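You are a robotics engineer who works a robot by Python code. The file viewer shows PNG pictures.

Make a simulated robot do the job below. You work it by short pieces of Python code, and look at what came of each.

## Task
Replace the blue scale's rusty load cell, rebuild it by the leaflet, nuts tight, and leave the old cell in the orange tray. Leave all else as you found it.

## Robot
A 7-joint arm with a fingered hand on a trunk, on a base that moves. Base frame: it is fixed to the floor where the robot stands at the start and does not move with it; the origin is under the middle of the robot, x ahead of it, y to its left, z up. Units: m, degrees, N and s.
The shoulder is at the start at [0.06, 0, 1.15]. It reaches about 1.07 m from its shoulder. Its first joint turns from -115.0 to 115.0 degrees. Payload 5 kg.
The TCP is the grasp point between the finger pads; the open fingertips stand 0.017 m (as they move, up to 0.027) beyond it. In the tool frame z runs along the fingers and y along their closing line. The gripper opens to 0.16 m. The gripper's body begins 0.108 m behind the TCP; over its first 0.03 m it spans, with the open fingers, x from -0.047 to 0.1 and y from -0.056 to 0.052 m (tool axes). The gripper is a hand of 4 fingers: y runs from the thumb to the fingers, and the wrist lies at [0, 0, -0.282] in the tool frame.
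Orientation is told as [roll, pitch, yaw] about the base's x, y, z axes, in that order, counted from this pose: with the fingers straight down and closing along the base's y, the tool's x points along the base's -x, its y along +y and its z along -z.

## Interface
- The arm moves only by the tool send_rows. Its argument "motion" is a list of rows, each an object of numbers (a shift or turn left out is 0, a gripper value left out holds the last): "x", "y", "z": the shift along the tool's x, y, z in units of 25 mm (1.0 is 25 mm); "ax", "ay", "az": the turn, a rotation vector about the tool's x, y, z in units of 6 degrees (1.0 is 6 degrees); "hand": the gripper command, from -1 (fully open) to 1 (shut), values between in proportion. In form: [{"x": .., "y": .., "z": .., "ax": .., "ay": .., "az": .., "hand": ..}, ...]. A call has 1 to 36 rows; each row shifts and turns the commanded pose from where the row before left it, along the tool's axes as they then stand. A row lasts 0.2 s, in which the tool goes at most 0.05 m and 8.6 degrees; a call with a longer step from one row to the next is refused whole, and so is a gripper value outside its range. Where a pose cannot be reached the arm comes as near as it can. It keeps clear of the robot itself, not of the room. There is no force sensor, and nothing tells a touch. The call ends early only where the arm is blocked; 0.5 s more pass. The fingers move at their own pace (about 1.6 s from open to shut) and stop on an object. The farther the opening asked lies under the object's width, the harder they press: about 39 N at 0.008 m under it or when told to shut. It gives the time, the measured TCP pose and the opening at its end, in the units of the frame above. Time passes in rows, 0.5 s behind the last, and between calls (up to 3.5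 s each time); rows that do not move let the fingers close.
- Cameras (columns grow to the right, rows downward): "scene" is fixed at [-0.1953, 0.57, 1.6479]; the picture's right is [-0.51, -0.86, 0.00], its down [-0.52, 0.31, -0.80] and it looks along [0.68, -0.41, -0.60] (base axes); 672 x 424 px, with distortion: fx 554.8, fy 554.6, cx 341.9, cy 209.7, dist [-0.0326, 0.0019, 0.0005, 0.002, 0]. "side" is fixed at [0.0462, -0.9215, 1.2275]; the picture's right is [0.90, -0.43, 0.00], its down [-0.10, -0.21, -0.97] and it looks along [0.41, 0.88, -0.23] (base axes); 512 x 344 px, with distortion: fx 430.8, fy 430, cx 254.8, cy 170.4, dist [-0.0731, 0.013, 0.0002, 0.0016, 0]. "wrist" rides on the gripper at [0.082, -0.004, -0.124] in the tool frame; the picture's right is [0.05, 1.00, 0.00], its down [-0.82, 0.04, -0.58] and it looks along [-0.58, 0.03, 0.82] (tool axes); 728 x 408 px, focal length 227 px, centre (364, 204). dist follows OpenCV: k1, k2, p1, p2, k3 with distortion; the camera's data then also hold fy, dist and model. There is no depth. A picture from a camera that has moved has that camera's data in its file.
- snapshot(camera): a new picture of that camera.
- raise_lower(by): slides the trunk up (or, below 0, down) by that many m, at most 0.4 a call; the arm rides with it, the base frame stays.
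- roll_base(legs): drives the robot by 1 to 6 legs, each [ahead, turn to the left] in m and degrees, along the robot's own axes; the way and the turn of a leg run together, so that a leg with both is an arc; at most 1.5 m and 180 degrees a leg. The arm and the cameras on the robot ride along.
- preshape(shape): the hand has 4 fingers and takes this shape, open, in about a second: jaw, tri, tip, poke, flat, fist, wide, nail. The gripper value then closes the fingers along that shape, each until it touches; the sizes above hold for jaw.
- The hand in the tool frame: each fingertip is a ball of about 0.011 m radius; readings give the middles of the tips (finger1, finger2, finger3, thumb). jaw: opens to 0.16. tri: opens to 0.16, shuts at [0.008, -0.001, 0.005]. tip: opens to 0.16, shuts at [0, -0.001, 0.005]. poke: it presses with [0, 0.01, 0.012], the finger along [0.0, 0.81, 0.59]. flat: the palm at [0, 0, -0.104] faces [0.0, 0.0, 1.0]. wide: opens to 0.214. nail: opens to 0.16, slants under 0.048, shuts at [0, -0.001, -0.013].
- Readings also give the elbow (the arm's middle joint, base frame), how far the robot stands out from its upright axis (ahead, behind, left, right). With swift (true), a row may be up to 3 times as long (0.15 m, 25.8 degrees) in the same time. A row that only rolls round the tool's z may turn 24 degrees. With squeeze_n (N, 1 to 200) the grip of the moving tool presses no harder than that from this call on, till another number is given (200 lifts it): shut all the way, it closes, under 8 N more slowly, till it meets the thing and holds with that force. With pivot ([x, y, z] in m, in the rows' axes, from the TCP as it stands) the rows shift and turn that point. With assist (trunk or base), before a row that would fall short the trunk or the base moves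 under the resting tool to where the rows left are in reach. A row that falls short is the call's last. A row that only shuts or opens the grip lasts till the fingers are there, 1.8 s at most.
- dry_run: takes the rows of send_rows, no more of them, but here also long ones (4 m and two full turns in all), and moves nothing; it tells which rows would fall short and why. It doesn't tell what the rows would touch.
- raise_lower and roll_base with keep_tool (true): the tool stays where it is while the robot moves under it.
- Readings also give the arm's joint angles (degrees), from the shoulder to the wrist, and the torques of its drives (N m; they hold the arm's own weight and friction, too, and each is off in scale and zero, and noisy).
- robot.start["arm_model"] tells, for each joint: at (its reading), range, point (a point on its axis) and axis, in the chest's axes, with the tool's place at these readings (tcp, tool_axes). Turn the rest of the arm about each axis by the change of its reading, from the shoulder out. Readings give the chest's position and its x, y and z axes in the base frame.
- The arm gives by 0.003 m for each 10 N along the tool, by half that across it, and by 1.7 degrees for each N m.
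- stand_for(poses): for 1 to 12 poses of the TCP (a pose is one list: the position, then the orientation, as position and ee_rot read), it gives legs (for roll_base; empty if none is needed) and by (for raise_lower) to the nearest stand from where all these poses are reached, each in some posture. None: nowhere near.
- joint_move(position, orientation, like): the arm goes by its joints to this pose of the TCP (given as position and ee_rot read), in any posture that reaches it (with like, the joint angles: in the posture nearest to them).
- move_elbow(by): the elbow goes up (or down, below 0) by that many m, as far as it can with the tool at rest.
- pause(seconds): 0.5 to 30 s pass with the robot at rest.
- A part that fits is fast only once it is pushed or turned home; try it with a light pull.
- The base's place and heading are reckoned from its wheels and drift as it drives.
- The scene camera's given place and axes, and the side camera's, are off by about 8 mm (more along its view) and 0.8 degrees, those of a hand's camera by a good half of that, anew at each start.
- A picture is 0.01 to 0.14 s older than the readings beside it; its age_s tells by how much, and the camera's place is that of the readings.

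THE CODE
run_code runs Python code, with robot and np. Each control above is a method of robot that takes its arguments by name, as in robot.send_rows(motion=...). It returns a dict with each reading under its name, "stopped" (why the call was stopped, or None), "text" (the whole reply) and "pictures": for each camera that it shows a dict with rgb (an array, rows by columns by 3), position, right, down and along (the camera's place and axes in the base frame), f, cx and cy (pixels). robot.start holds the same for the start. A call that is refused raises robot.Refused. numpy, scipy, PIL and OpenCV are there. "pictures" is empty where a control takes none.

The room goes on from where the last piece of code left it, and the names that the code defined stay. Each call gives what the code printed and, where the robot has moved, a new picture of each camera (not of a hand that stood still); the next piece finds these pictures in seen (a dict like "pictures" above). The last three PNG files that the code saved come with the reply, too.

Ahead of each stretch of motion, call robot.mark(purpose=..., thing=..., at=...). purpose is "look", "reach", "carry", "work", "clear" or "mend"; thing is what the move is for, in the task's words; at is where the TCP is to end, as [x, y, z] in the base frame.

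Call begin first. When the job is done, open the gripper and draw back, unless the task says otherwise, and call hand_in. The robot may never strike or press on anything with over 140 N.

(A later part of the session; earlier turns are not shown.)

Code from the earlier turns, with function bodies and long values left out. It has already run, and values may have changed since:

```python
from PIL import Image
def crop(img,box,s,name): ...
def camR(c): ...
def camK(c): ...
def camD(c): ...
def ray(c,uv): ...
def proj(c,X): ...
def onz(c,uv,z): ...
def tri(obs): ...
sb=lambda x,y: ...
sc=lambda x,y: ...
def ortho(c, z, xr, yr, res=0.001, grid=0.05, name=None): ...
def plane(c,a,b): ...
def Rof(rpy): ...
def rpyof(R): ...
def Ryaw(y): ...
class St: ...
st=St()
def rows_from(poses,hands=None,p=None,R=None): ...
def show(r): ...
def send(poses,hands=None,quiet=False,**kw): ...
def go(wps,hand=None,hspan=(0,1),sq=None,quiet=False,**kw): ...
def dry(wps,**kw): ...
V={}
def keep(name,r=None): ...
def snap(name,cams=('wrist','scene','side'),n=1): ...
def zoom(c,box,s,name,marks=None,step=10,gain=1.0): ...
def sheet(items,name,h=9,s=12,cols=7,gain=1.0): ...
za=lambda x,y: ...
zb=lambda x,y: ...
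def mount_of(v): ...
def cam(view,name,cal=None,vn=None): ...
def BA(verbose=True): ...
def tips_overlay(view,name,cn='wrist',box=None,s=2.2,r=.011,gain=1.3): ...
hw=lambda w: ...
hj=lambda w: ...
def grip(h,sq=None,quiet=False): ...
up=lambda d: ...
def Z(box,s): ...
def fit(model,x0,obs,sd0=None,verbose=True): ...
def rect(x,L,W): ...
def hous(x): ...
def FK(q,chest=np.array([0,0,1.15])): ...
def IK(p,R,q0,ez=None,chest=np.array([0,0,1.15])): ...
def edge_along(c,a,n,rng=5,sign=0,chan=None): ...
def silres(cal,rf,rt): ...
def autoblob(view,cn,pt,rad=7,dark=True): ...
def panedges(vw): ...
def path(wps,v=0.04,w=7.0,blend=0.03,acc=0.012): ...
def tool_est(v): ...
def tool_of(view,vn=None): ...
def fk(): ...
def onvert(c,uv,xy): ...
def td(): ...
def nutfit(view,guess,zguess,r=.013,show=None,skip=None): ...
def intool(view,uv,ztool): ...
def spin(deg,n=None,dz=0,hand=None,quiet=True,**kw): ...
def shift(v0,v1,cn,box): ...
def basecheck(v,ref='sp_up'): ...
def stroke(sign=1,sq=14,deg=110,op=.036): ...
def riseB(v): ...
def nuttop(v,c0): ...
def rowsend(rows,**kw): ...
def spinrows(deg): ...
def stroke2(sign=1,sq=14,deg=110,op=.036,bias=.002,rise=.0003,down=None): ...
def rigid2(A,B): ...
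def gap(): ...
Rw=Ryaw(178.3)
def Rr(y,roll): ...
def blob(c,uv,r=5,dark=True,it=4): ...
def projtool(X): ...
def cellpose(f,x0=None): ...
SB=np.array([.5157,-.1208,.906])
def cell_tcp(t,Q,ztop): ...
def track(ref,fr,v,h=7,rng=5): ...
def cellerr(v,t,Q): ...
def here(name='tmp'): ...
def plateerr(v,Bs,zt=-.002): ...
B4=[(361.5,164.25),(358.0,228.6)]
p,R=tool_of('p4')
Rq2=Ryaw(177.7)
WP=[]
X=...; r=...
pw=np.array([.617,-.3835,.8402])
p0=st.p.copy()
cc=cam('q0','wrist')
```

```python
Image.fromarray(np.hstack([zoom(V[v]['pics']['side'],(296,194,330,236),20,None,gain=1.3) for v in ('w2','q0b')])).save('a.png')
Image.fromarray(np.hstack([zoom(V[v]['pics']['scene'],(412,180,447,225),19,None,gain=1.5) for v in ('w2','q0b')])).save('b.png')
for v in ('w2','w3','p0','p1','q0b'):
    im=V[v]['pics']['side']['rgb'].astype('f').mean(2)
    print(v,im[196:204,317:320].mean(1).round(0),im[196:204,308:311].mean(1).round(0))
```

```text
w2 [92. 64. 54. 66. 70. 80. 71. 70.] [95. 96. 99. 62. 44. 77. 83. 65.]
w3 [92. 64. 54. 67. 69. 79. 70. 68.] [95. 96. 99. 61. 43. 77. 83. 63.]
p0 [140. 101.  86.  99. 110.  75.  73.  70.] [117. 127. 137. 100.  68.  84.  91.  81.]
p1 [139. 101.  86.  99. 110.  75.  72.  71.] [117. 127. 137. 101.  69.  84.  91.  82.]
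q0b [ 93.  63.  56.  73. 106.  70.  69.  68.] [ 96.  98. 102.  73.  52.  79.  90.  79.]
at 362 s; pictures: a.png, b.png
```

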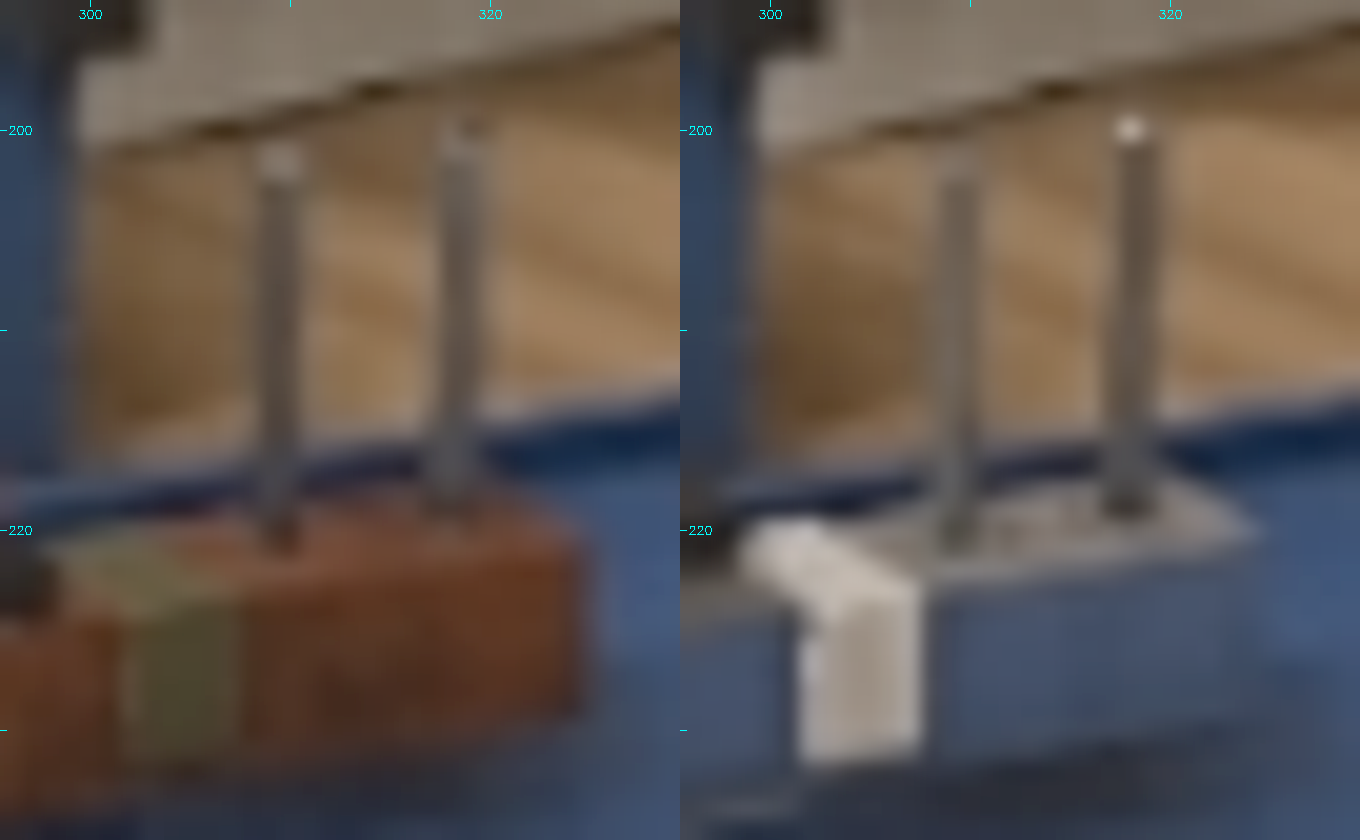

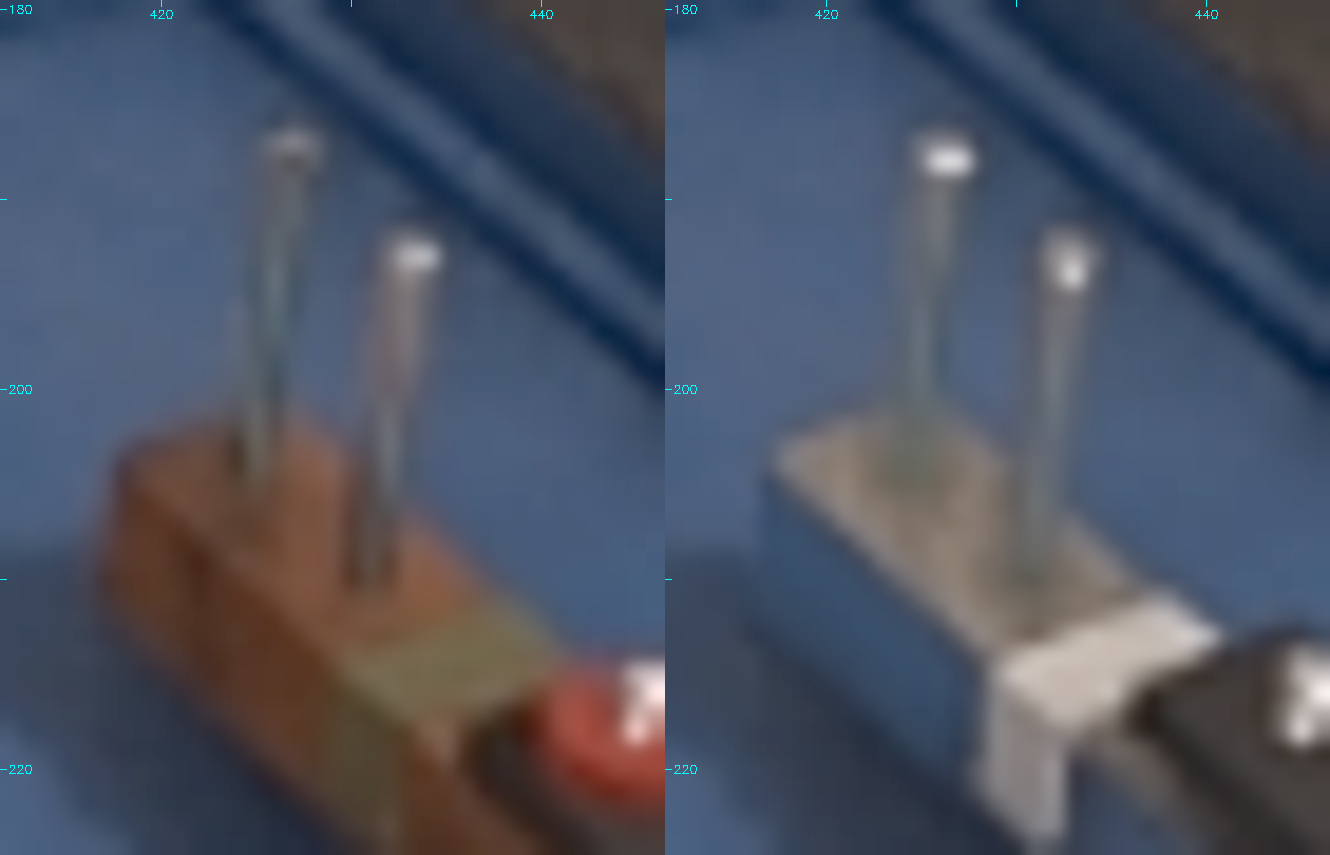

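```python
pq=np.array([.4911,-.1220,.8945])
robot.mark(purpose='mend',thing='clamp plate (press home)',at=[.491,-.122,.887])
go([(pw+up(.05),Rw,.02),((.60,-.35,.92),Rw),((.50,-.17,.94),Rq2),(pq+up(.03),Rq2,.02),(pq,Rq2,.008)],v=.04,hand=hj(.033));fk()
grip(1,20);fk()
snap('p7',n=2)
go([(pq+up(-.012),Rq2,.002)]);fk();print(st.last['fingertips'])
snap('p8',n=2)
Image.fromarray(np.hstack([zoom(cam(v,'wrist'),(315,110,415,270),6,None,gain=1.6,marks=B4) for v in ('p7','p8')])).save('c.png')
Image.fromarray(np.vstack([zoom(V[v]['pics']['side'],(255,208,320,250),14,None,gain=1.7) for v in ('p7','p8')])).save('a.png')
```

```text
t 365.8 pos [0.4881, -0.1232, 0.8932] rot [-0.1, 0.1, 177.5] w 0.0325 stopped None
  err mm [-3.  -1.2 -1.3] q [-43.0, 60.3, -76.4, 122.1, 48.7, 75.6, 0.4] tq [1.02, -15.29, -16.32, -3.12, 0.11, -0.38, -0.12]
  est [ 0.4894 -0.1227  0.8934] est-cmd [-1.7 -0.7 -1.1] [ 0.05 -0.12 -0.17]
t 367.3 pos [0.4883, -0.1232, 0.893] rot [-0.1, 0.2, 177.5] w 0.0154 stopped None
  err mm [-2.8 -1.2 -1.5] q [-43.0, 60.3, -76.4, 122.1, 48.7, 75.6, 0.4] tq [0.92, -15.16, -16.85, -3.49, 0.05, -0.3, -0.09]
  tips [[0.0301, 0.1193, -0.0096], [0.0001, 0.0165, -0.0113], [-0.0298, 0.1191, -0.0103], [-0.0002, -0.0229, -0.0126]]
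  est [ 0.4895 -0.1227  0.8933] est-cmd [-1.6 -0.7 -1.2] [ 0.05 -0.17 -0.17]
t 369.1 pos [0.4896, -0.1233, 0.8867] rot [-0.1, 0.4, 177.5] w 0.0156 stopped None
  err mm [-1.5 -1.3  4.2] q [-42.4, 60.8, -75.5, 122.1, 49.9, 75.0, 0.1] tq [1.36, -11.82, -9.88, -2.02, 0.72, -1.25, 0.01]
  est [ 0.4891 -0.1233  0.8862] est-cmd [-2.  -1.3  3.7] [ 0.08 -0.32 -0.21]
[[0.0301, 0.0969, 0.0033], [0.0, 0.0171, -0.012], [-0.0299, 0.0979, 0.0026], [-0.0001, -0.0232, -0.0139]]
at 369 s; pictures: scene, wrist, side, c.png, a.png
```

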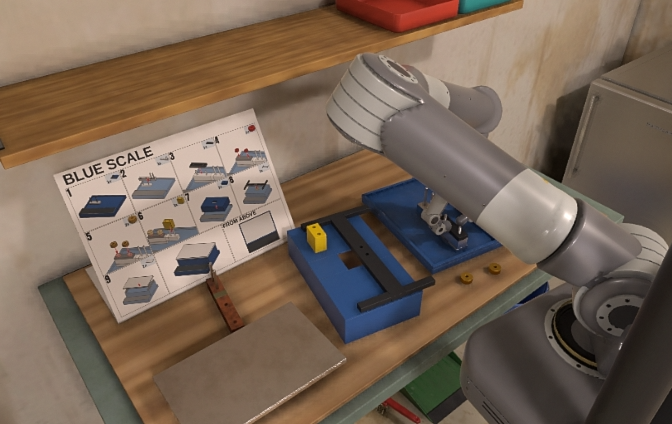

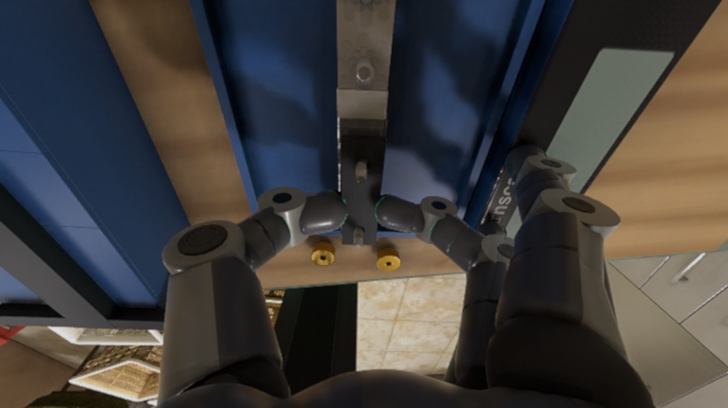

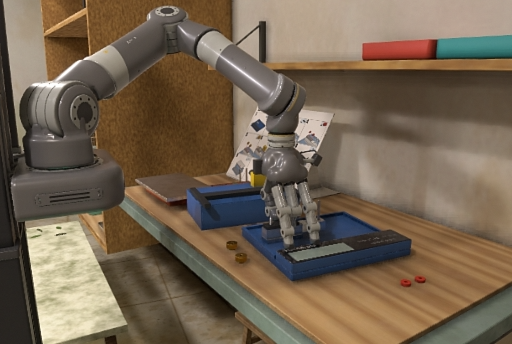

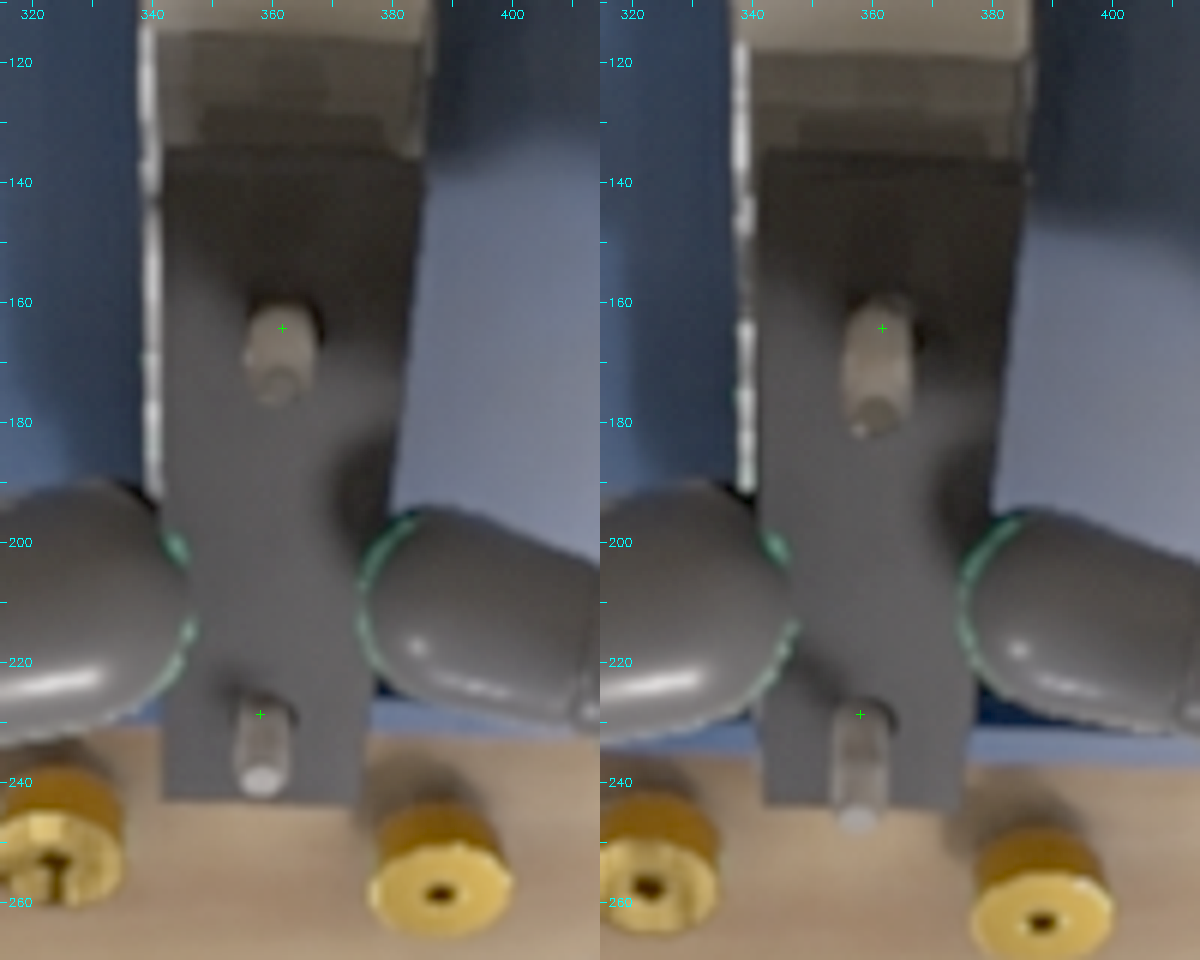

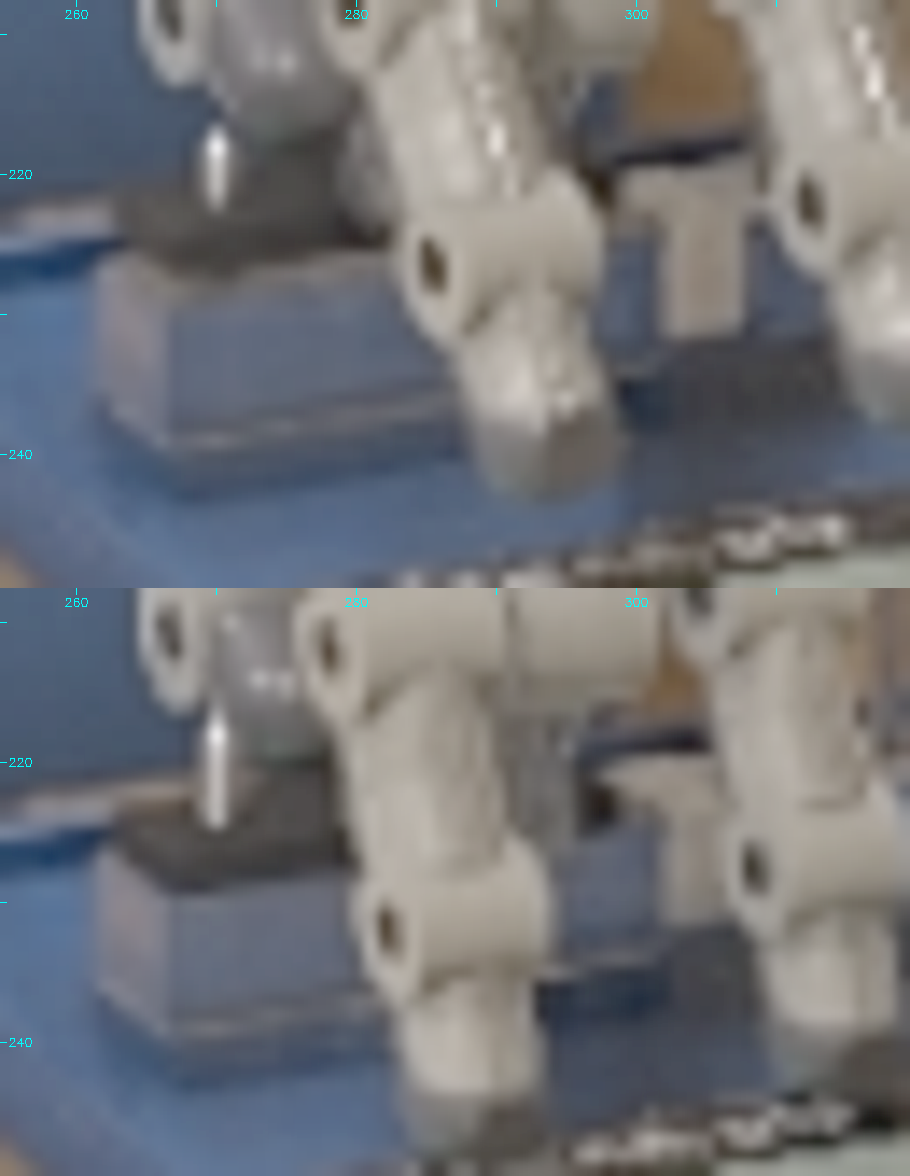

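```python
robot.mark(purpose='work',thing='clamp plate (light pull)',at=[.491,-.122,.888])
go([(np.array([.4911,-.1220,.8902]),Rq2,.003)]);fk();print(st.last['fingertips'])
snap('p9',n=2)
Image.fromarray(np.hstack([zoom(cam(v,'wrist'),(315,110,415,270),6,None,gain=1.6,marks=B4) for v in ('p8','p9')])).save('c.png')
Image.fromarray(np.vstack([zoom(V[v]['pics']['side'],(255,208,320,250),14,None,gain=1.7) for v in ('p8','p9')])).save('a.png')
```

```text
t 370.0 pos [0.4892, -0.1224, 0.8895] rot [0.0, 0.1, 177.5] w 0.0136 stopped None
  err mm [-1.9 -0.4 -0.7] q [-42.7, 60.6, -75.7, 122.1, 49.4, 75.0, 0.5] tq [0.27, -17.08, -16.28, -4.03, 0.83, 0.03, 0.03]
  est [ 0.4893 -0.1228  0.8887] est-cmd [-1.8 -0.8 -1.5] [-0.03 -0.09 -0.2 ]
[[0.0305, 0.0954, 0.004], [-0.0002, 0.0176, -0.0116], [-0.0298, 0.0976, 0.0038], [0.0004, -0.023, -0.0136]]
at 370 s; pictures: scene, wrist, side, c.png, a.png
```

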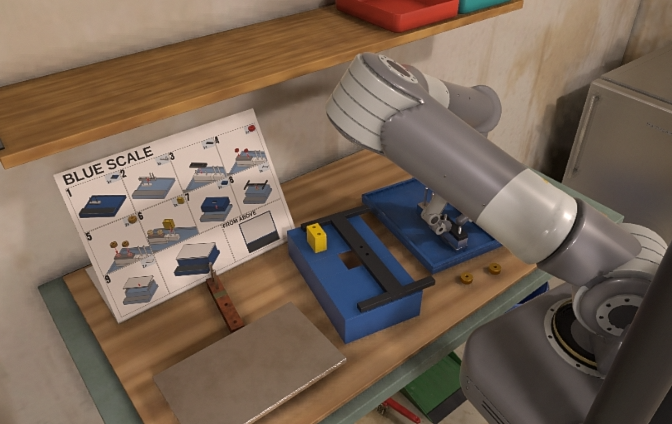

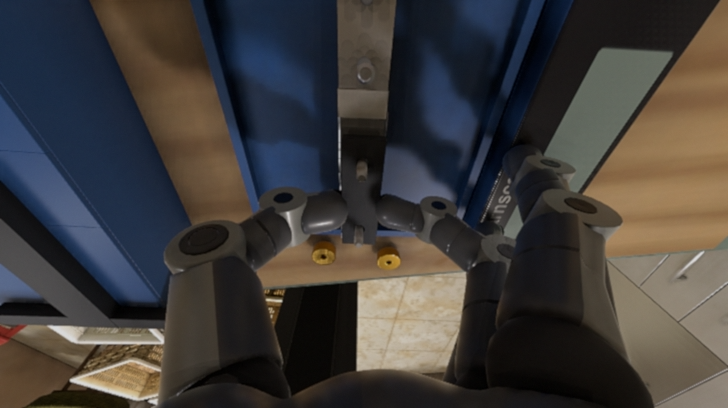

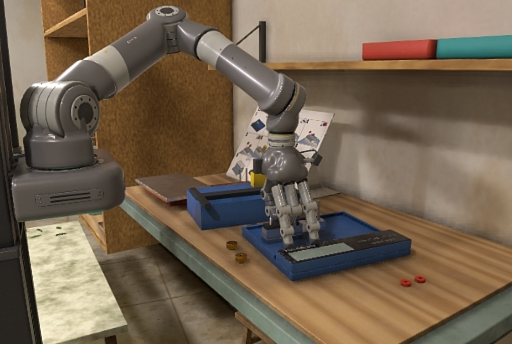

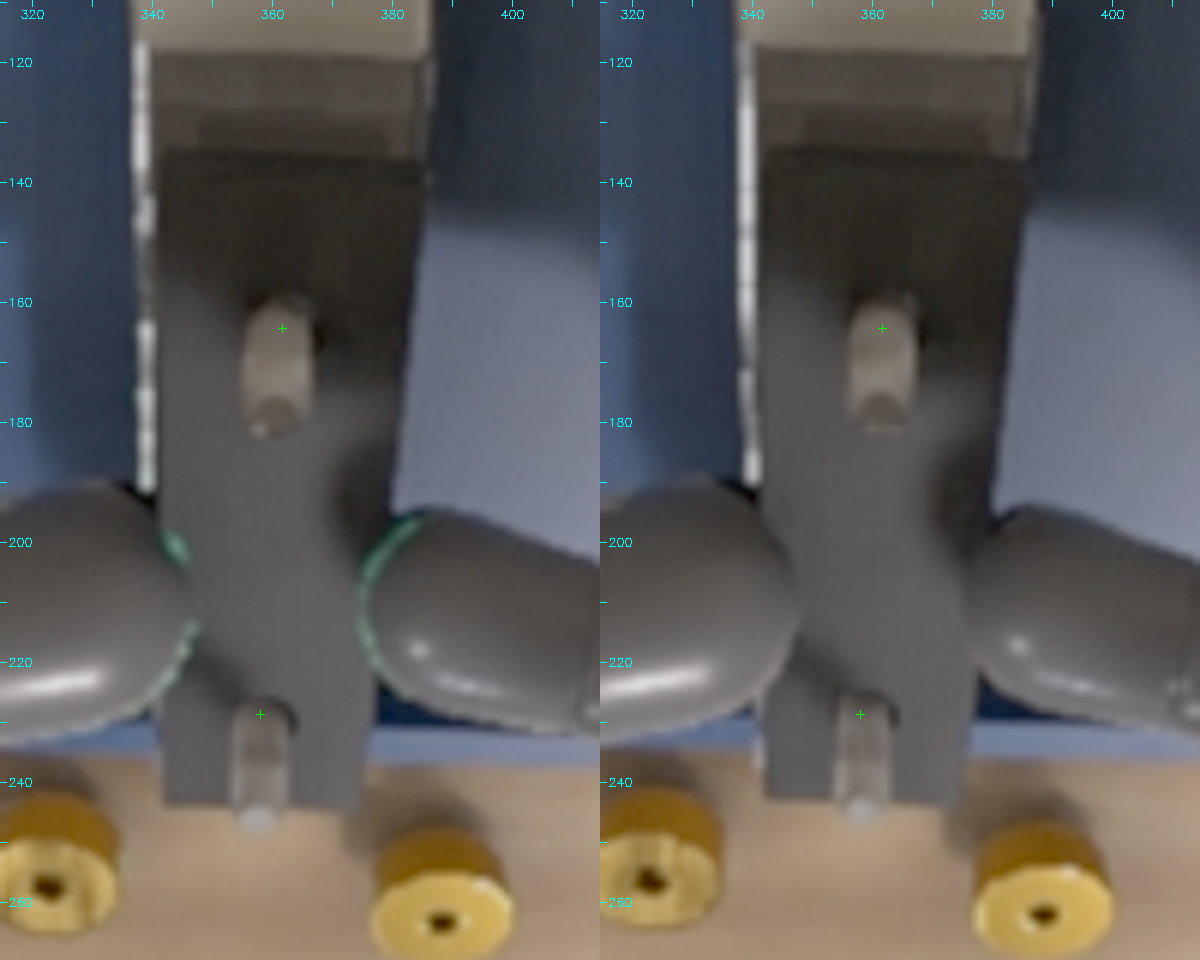

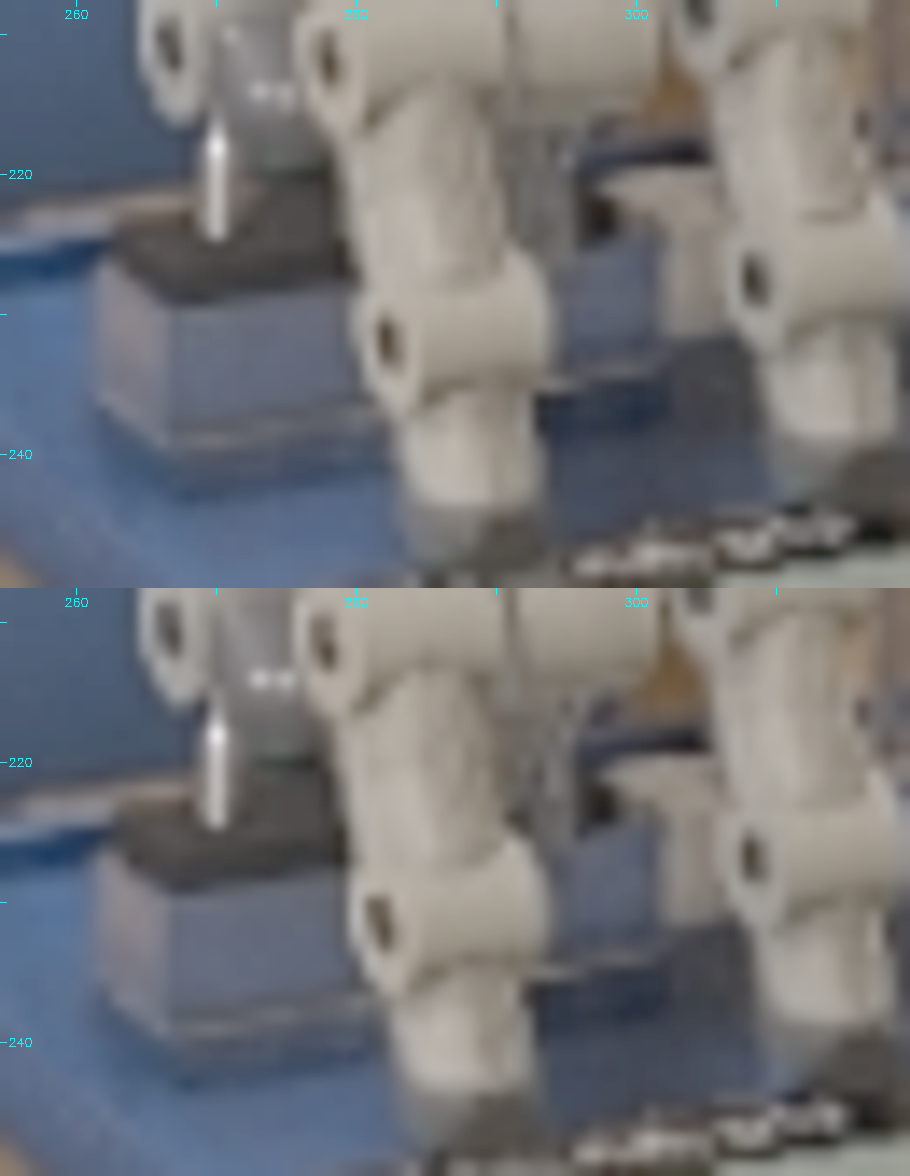

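```python
cc=cam('q0','wrist');WP=[onz(cc,blob(dict(cc,rgb=np.repeat(cc['rgb'][...,:1],3,2)),uv,7),.840) for uv in ((357.7,180.5),(361,132.5))];print(WP)
grip(hj(.031),quiet=True)
pw=np.array([WP[0][0],WP[0][1]-.0022+.0012,.8402]);print(pw)
robot.mark(purpose='reach',thing='first red washer',at=pw.tolist())
p0=st.p.copy()
go([(p0+up(.035),Rq2,.02),((.505,-.19,.93),Rw),((.605,-.365,.905),Rw),(pw+up(.022),Rw,.02),(pw,Rw,.006)],v=.04);fk();print(st.last['fingertips'])
snap('q1',n=2);cc=cam('q1','wrist')
uv=blob(dict(cc,rgb=np.repeat(cc['rgb'][...,:1],3,2)),proj(cc,WP[0])[0],7);print(uv,[intool('q1',uv,z) for z in (-.002,-.003,-.004)])
zoom(cc,(290,110,440,240),7,'a.png',gain=1.4,marks=proj(cc,WP))
Image.fromarray(np.vstack([zoom(V[v]['pics']['side'],(255,208,310,245),20,None,gain=1.7) for v in ('w7','q1')])).save('b.png')
zoom(V['q1']['pics']['side'],(370,240,490,320),9,'c.png',gain=1.3)
```

```text
[array([ 0.6203, -0.3807,  0.84  ]), array([ 0.6552, -0.3825,  0.84  ])]
[ 0.6203 -0.3817  0.8402]
t 375.4 pos [0.618, -0.3824, 0.8369] rot [-0.1, 0.2, 178.0] w 0.031 stopped None
  err mm [-2.3224 -0.696  -3.3   ] q [1.7, 76.1, -65.6, 72.2, 43.6, 85.6, -0.4] tq [0.88, -25.71, -16.58, -3.52, 0.07, -0.43, 0.03]
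  est [ 0.6176 -0.3819  0.8379] est-cmd [-2.7 -0.2 -2.3] [ 0.08 -0.15 -0.24]
[[0.0297, 0.1239, -0.0137], [-0.0005, 0.0261, -0.0117], [-0.03, 0.1236, -0.0154], [-0.0006, -0.0283, -0.0141]]
[362.6066 199.0309] [array([ 0.0017, -0.0011, -0.002 ]), array([ 0.0023, -0.0012, -0.003 ]), array([ 0.003 , -0.0012, -0.004 ])]
at 375 s; pictures: scene, wrist, side, a.png, b.png, c.png
```

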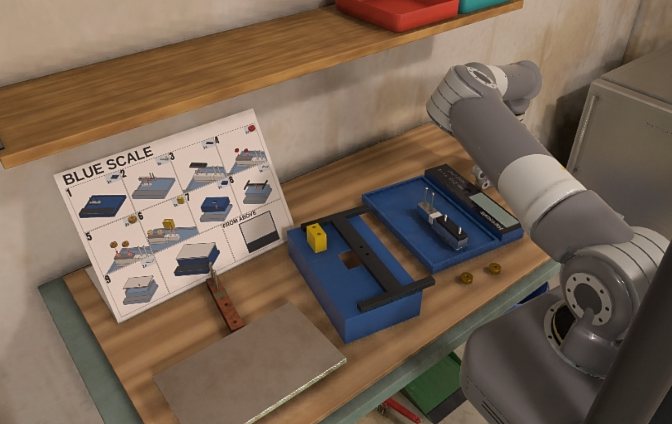

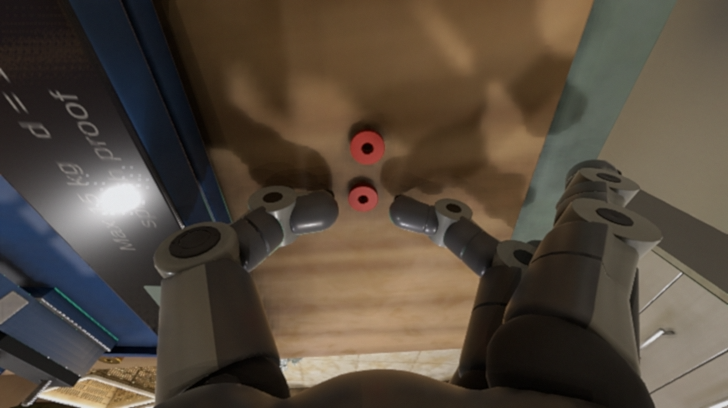

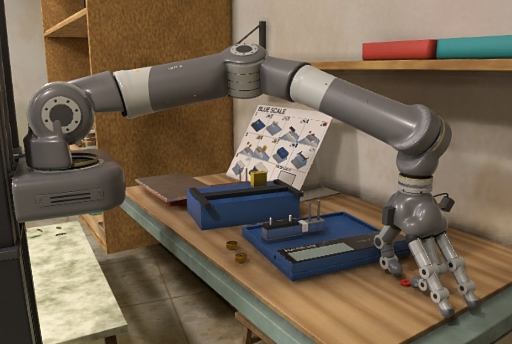

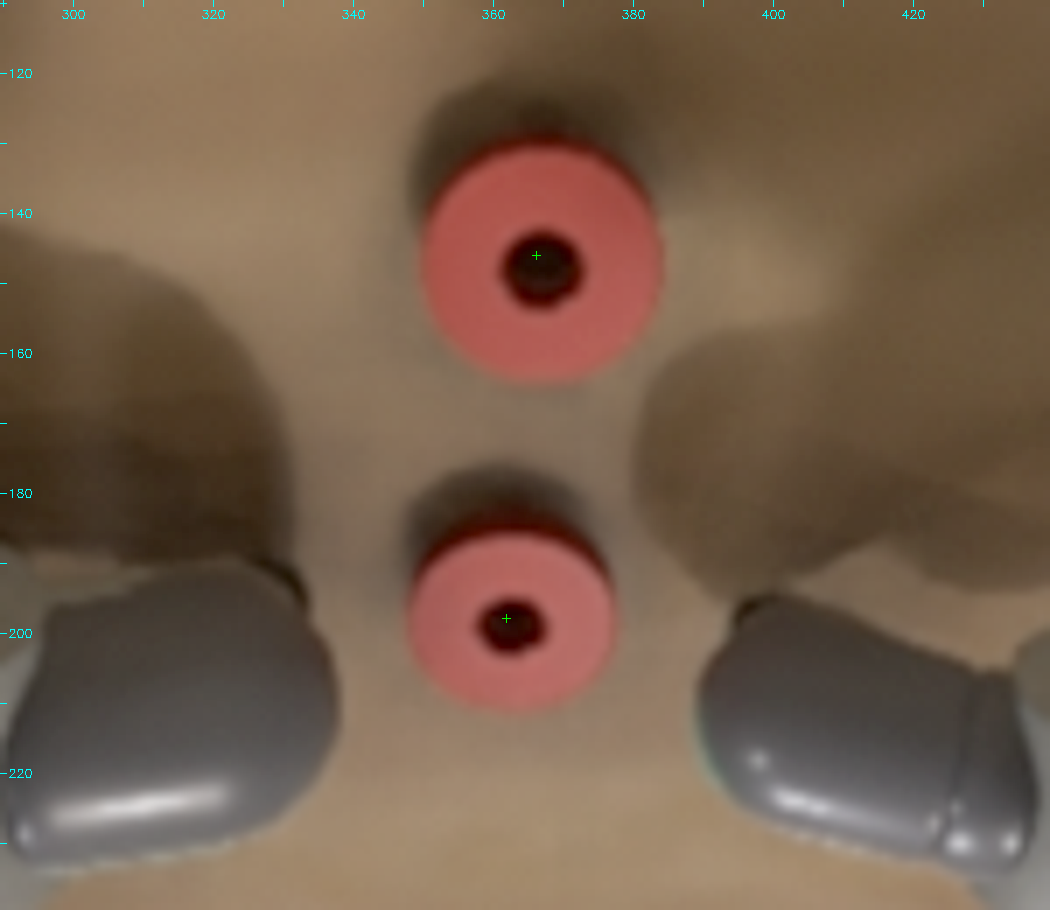

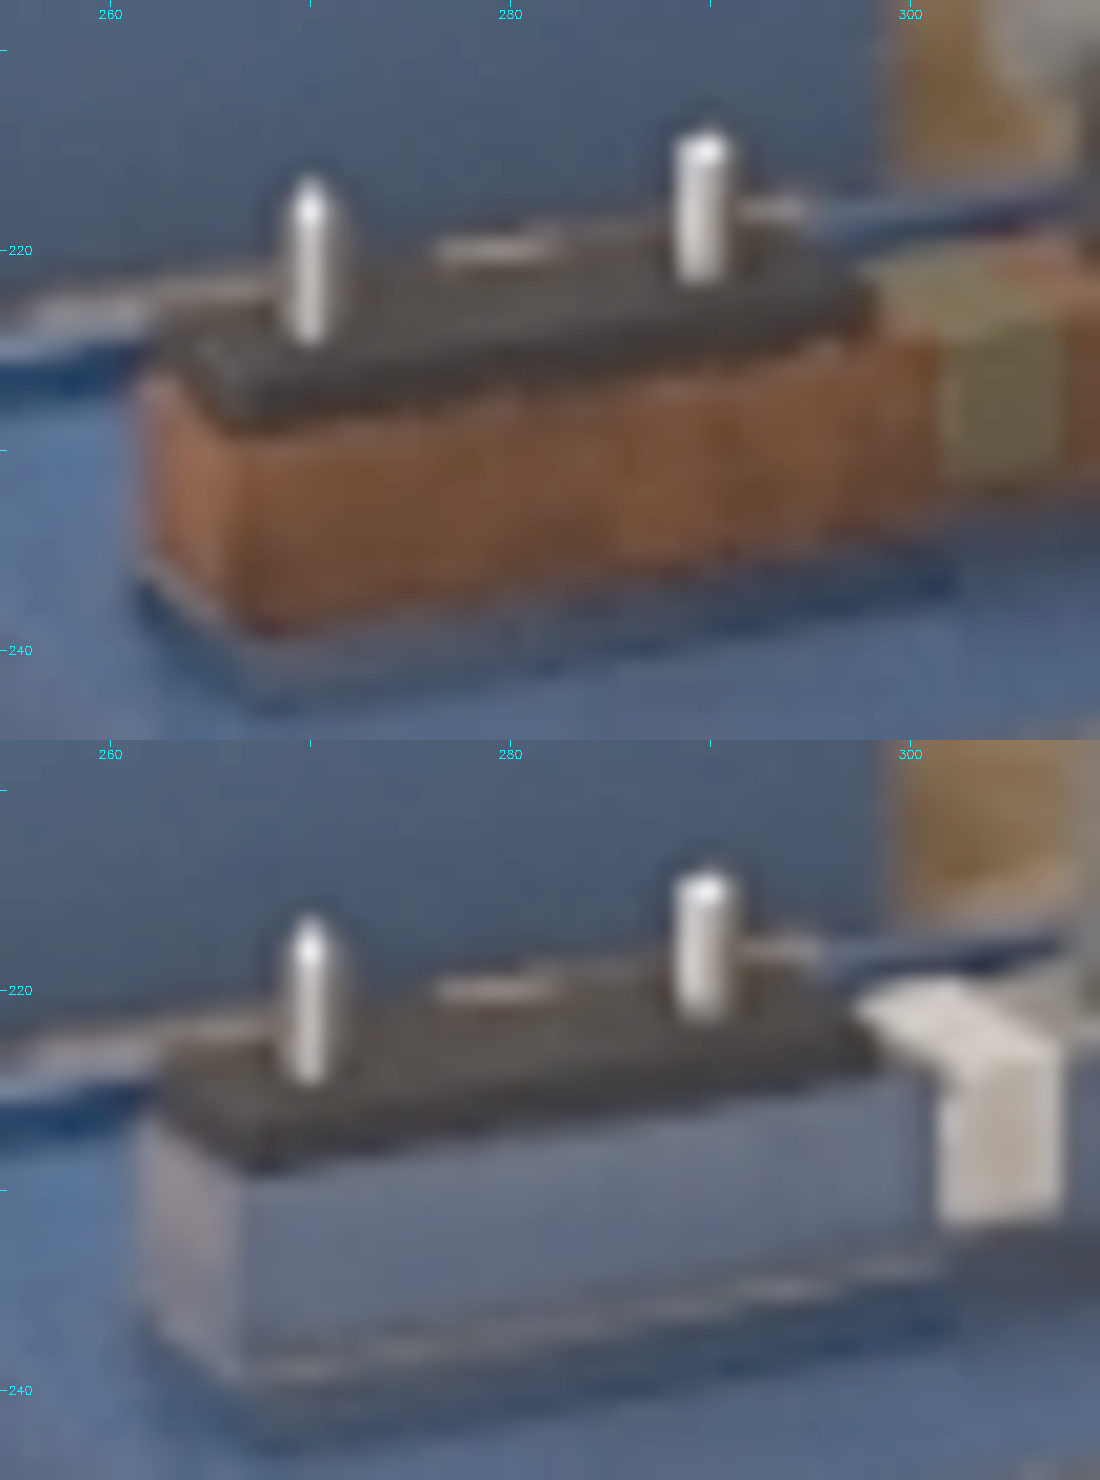

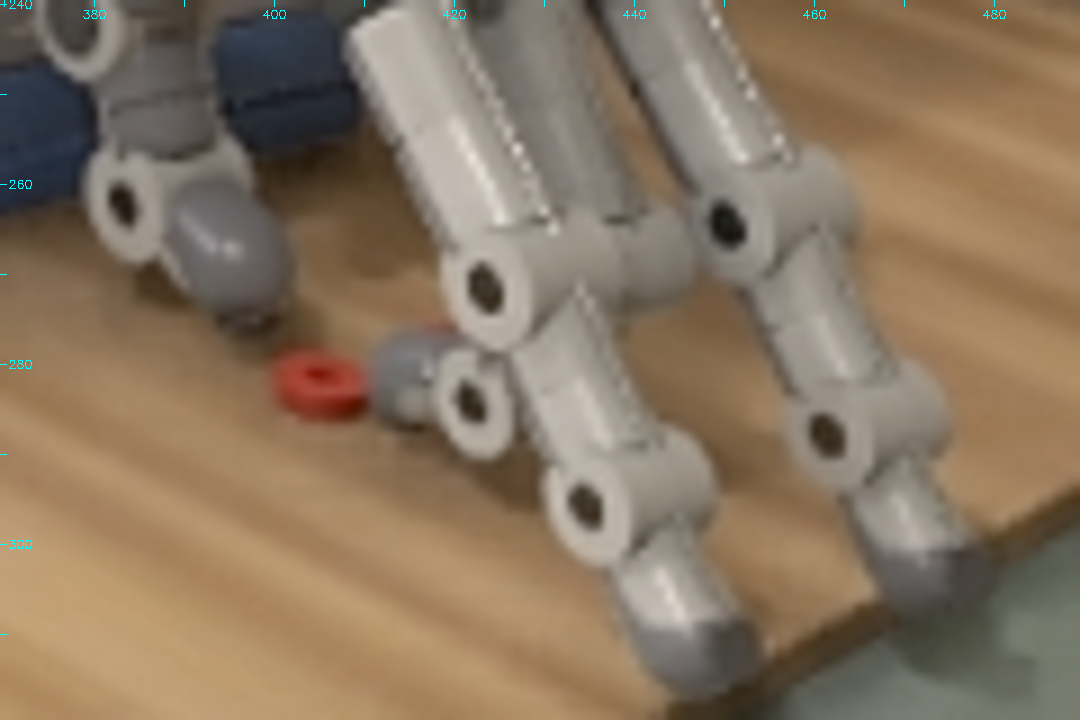

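```python
def red(cc): return dict(cc,rgb=np.repeat(cc['rgb'][...,:1],3,2))
for k,X in enumerate(WP):
    ob=[]
    for v,cn,r in (('q0','wrist',7),('q1','wrist',7),('n0','wrist',3),('n1','wrist',4),('n2','wrist',3.5),('n3','wrist',5),('n4','wrist',5)):
        cc=red(cam(v,cn));uv=proj(cc,X)[0]
        if 10<uv[0]<715 and 10<uv[1]<398: ob.append((cc,blob(cc,uv,r)))
    print(tri(ob),tri(ob[:2]))
cs=cam('q1','side');p,R=tool_of('q1')
print('washer hole side',onvert(cs,Z((370,240),9)(322,374),WP[0][:2]),'thumb nail',onvert(cs,Z((370,240),9)(240,325),(p+R@[0,-.021,0])[:2]))
tips_overlay('q1','a.png',cn='side',box=(380,255,450,305),s=15)
```

```text
(array([ 0.6182, -0.3819,  0.8379]), [0.0014, 0.0007, 0.0009, 0.0006, 0.0011, 0.0004, 0.0007]) (array([ 0.6256, -0.381 ,  0.8494]), [0.0001, 0.0001])
(array([ 0.6539, -0.3838,  0.8375]), [0.0013, 0.001, 0.0004, 0.0005, 0.0011]) (array([ 0.6608, -0.3826,  0.8577]), [0.0, 0.0])
washer hole side [ 0.6203 -0.3807  0.8353] thumb nail [ 0.6167 -0.3596  0.8381]
at 375 s; pictures: a.png
```

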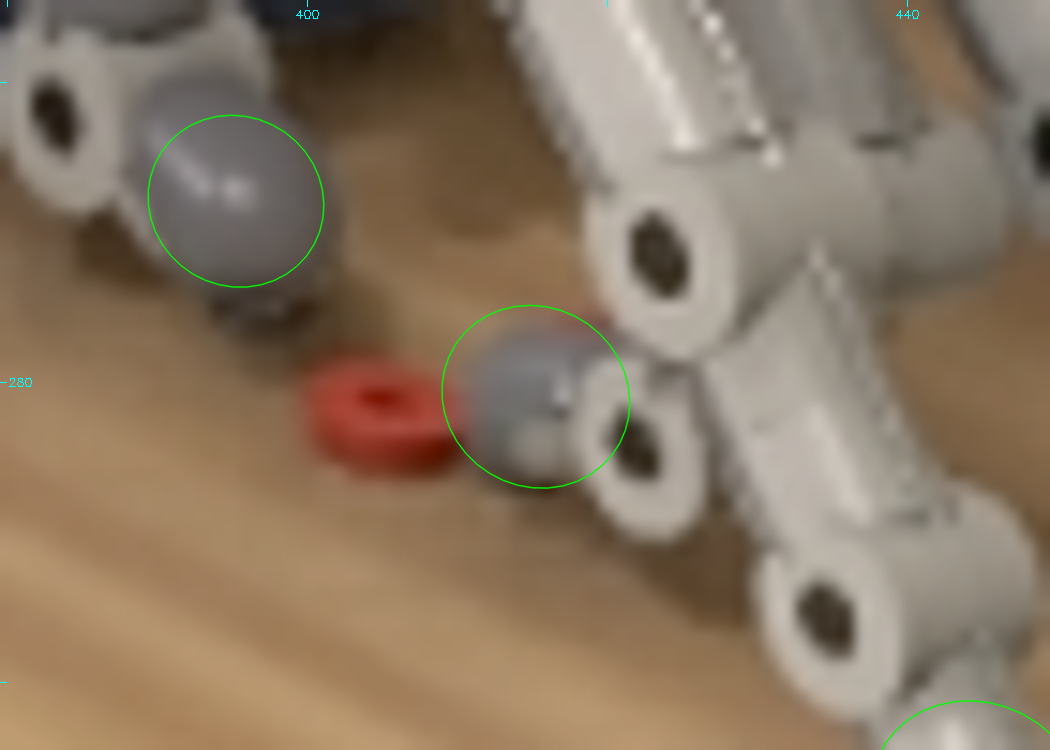

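```python
pw1=st.p+[0,-.0003,-.0034]
go([(pw1,Rw,.002)],quiet=True);fk()
grip(1,5)
robot.mark(purpose='carry',thing='first red washer',at=[.516,-.123,.892])
r=send([(pw1+up(d),st.R) for d in (.003,.009,.016,.023,.028)]);print(r['fingertips'],gap());fk()
snap('q2',n=2)
Image.fromarray(np.hstack([zoom(cam(v,'wrist'),(330,170,395,230),10,None,gain=1.4) for v in ('w5','q2')])).save('a.png')
zoom(V['q2']['pics']['side'],(380,240,450,295),15,'c.png',gain=1.3)
```

```text
est [ 0.6177 -0.3825  0.8357] est-cmd [-2.7 -0.5 -1.1] [ 0.11 -0.13 -0.26]
t 377.8 pos [0.6182, -0.3827, 0.8364] rot [-0.1, 0.2, 178.0] w 0.0102 stopped None
  err mm [-2.1224 -0.696  -0.4   ] q [1.9, 76.3, -65.4, 72.0, 43.8, 85.4, -0.3] tq [0.96, -26.09, -17.57, -2.96, -0.1, -0.27, -0.03]
  tips [[0.0303, 0.1141, -0.0075], [-0.0003, 0.0138, -0.0119], [-0.0307, 0.1153, -0.0069], [0.0001, -0.0203, -0.0134]]
t 379.2 pos [0.6178, -0.3832, 0.8624] rot [-0.1, 0.2, 178.0] w 0.0102 stopped None
  err mm [-2.5224 -1.196  -2.4   ] q [1.7, 73.9, -66.1, 72.1, 41.1, 87.3, -0.5] tq [1.21, -26.47, -16.91, -3.65, -0.06, -0.08, -0.14]
[[0.0295, 0.1062, -0.0016], [-0.0003, 0.0138, -0.0119], [-0.0297, 0.1023, 0.001], [-0.0005, -0.02, -0.0135]] 0.011199999999999998
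  est [ 0.618  -0.383   0.8632] est-cmd [-2.3 -1.  -1.6] [ 0.07 -0.2  -0.27]
at 379 s; pictures: scene, wrist, side, a.png, c.png
```

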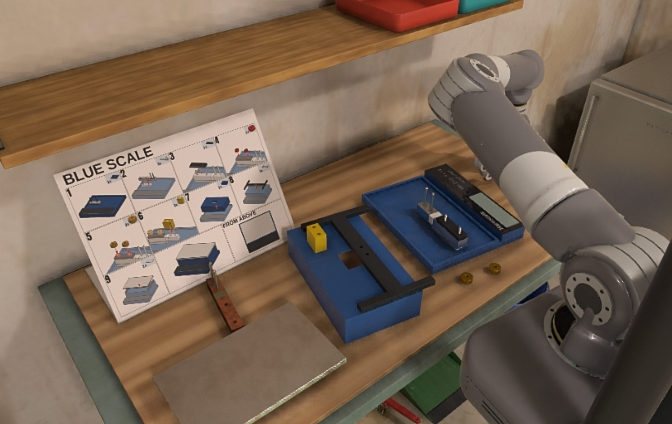

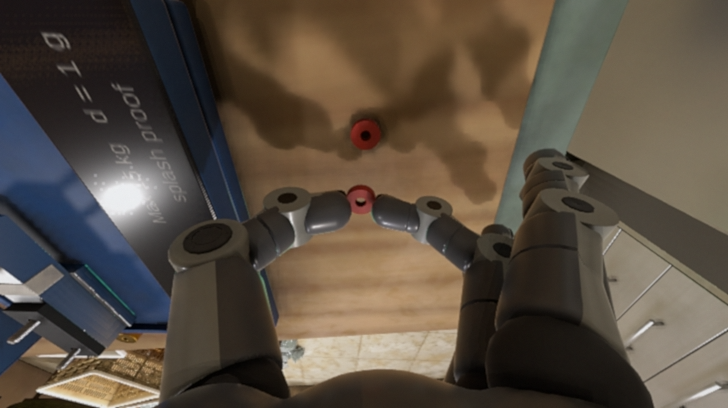

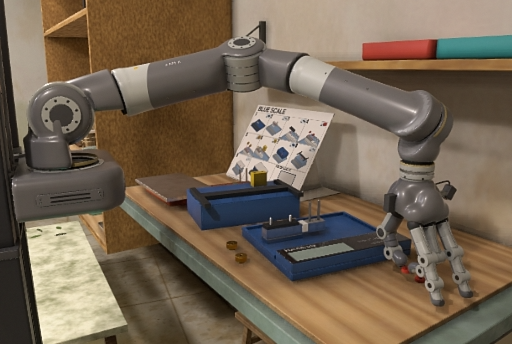

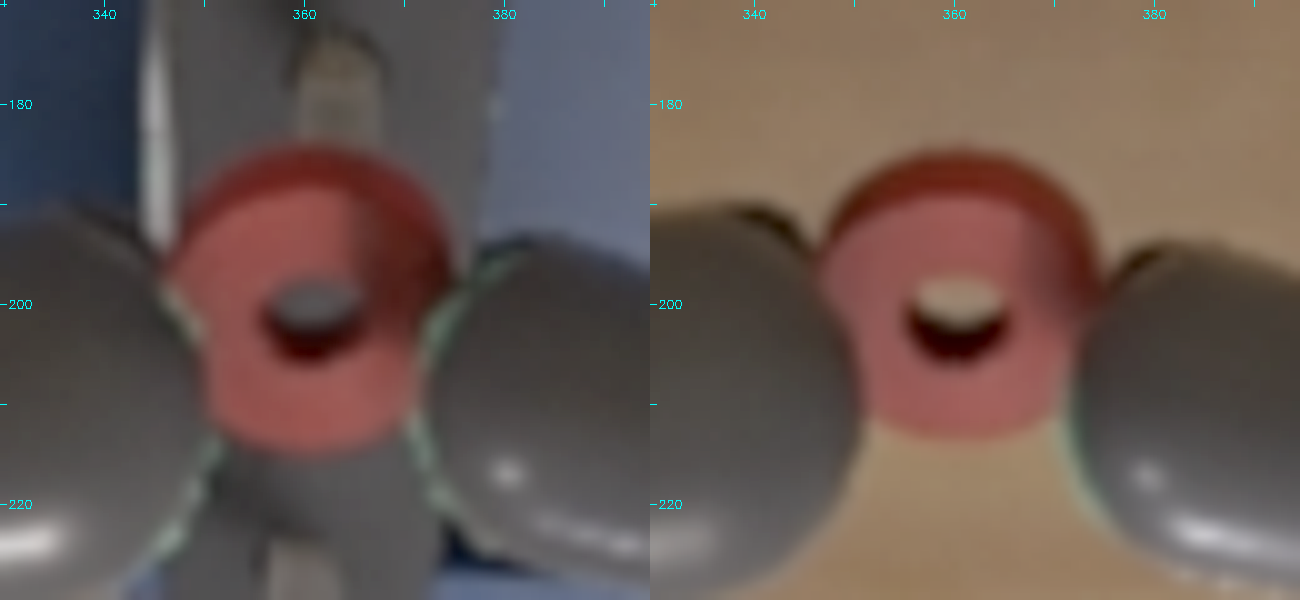

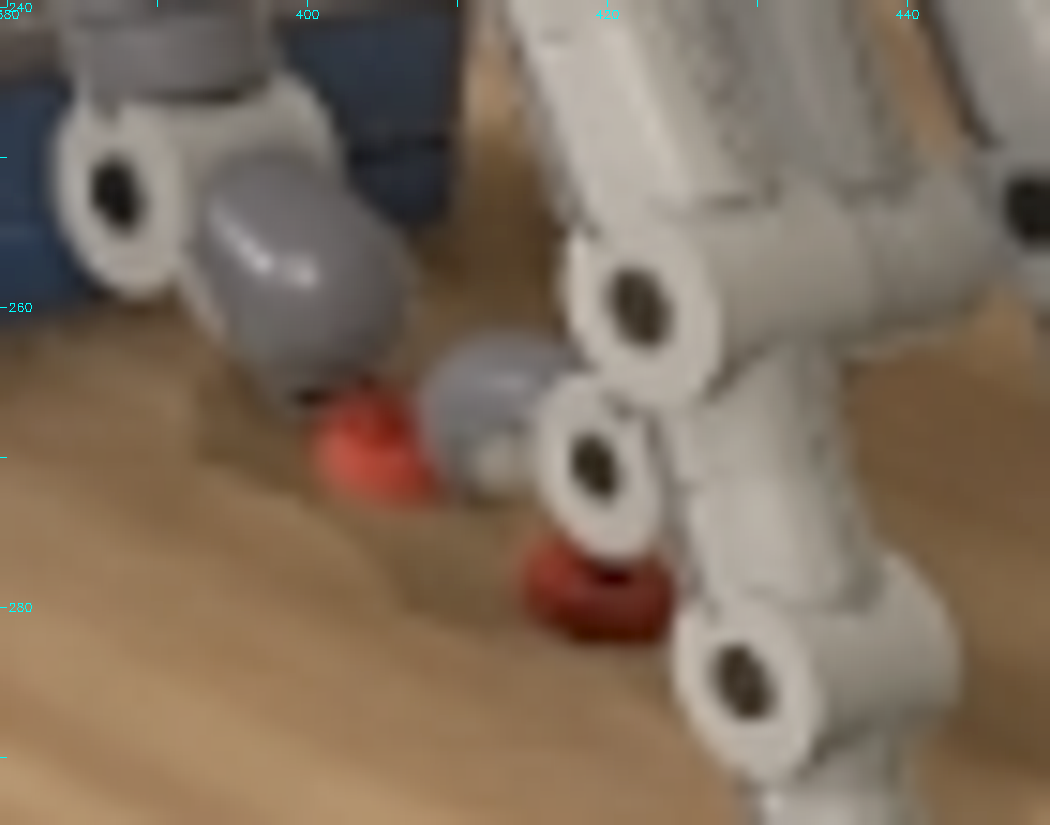

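```python
ph=np.array([.5166,-.1225,.916])
go([((.61,-.37,.915),Rw,.03),((.525,-.19,.945),Rw),(ph+up(.018),Rw,.02),(ph,Rw,.006)],v=.04);fk();print(st.last['fingertips'])
snap('q3',n=3);cc=cam('q3','wrist')
def washerr(v,uv,S):
    p,R=tool_of(v)
    for zt in (-.001,-.002,-.003): X=p+R@(intool(v,uv,zt)+[0,0,.006]);print('   zt',zt,'hole bottom - stud top mm',((X-S)*1000).round(1))
washerr('q3',(360.2,201.4),SB)
Image.fromarray(np.hstack([zoom(cam(v,'wrist'),(330,165,395,230),10,None,gain=1.4,marks=[(360.2,201.4)]+([] if v=='q2' else list(proj(cc,SB)))) for v in ('q2','q3')])).save('a.png')
zoom(V['q3']['pics']['side'],(255,195,315,240),18,'b.png',gain=1.5)
zoom(V['q3']['pics']['scene'],(420,190,475,250),16,'c.png',gain=1.5)
```

```text
t 382.9 pos [0.5169, -0.1243, 0.9157] rot [-0.2, -0.1, 178.2] w 0.0102 stopped None
  err mm [ 0.3 -1.8 -0.3] q [-41.9, 59.7, -77.4, 116.7, 43.9, 79.1, 3.1] tq [1.11, -16.31, -16.84, -3.84, -0.04, -0.08, 0.01]
  est [ 0.5163 -0.124   0.9158] est-cmd [-0.3 -1.5 -0.2] [ 0.15  0.15 -0.17]
[[0.0295, 0.1062, -0.0016], [-0.0003, 0.0138, -0.0119], [-0.0297, 0.1023, 0.001], [-0.0005, -0.02, -0.0135]]
   zt -0.001 hole bottom - stud top mm [-0.2 -0.6  4.6]
   zt -0.002 hole bottom - stud top mm [ 0.5 -0.6  5.6]
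   zt -0.003 hole bottom - stud top mm [ 1.2 -0.6  6.6]
at 383 s; pictures: scene, wrist, side, a.png, b.png, c.png
```

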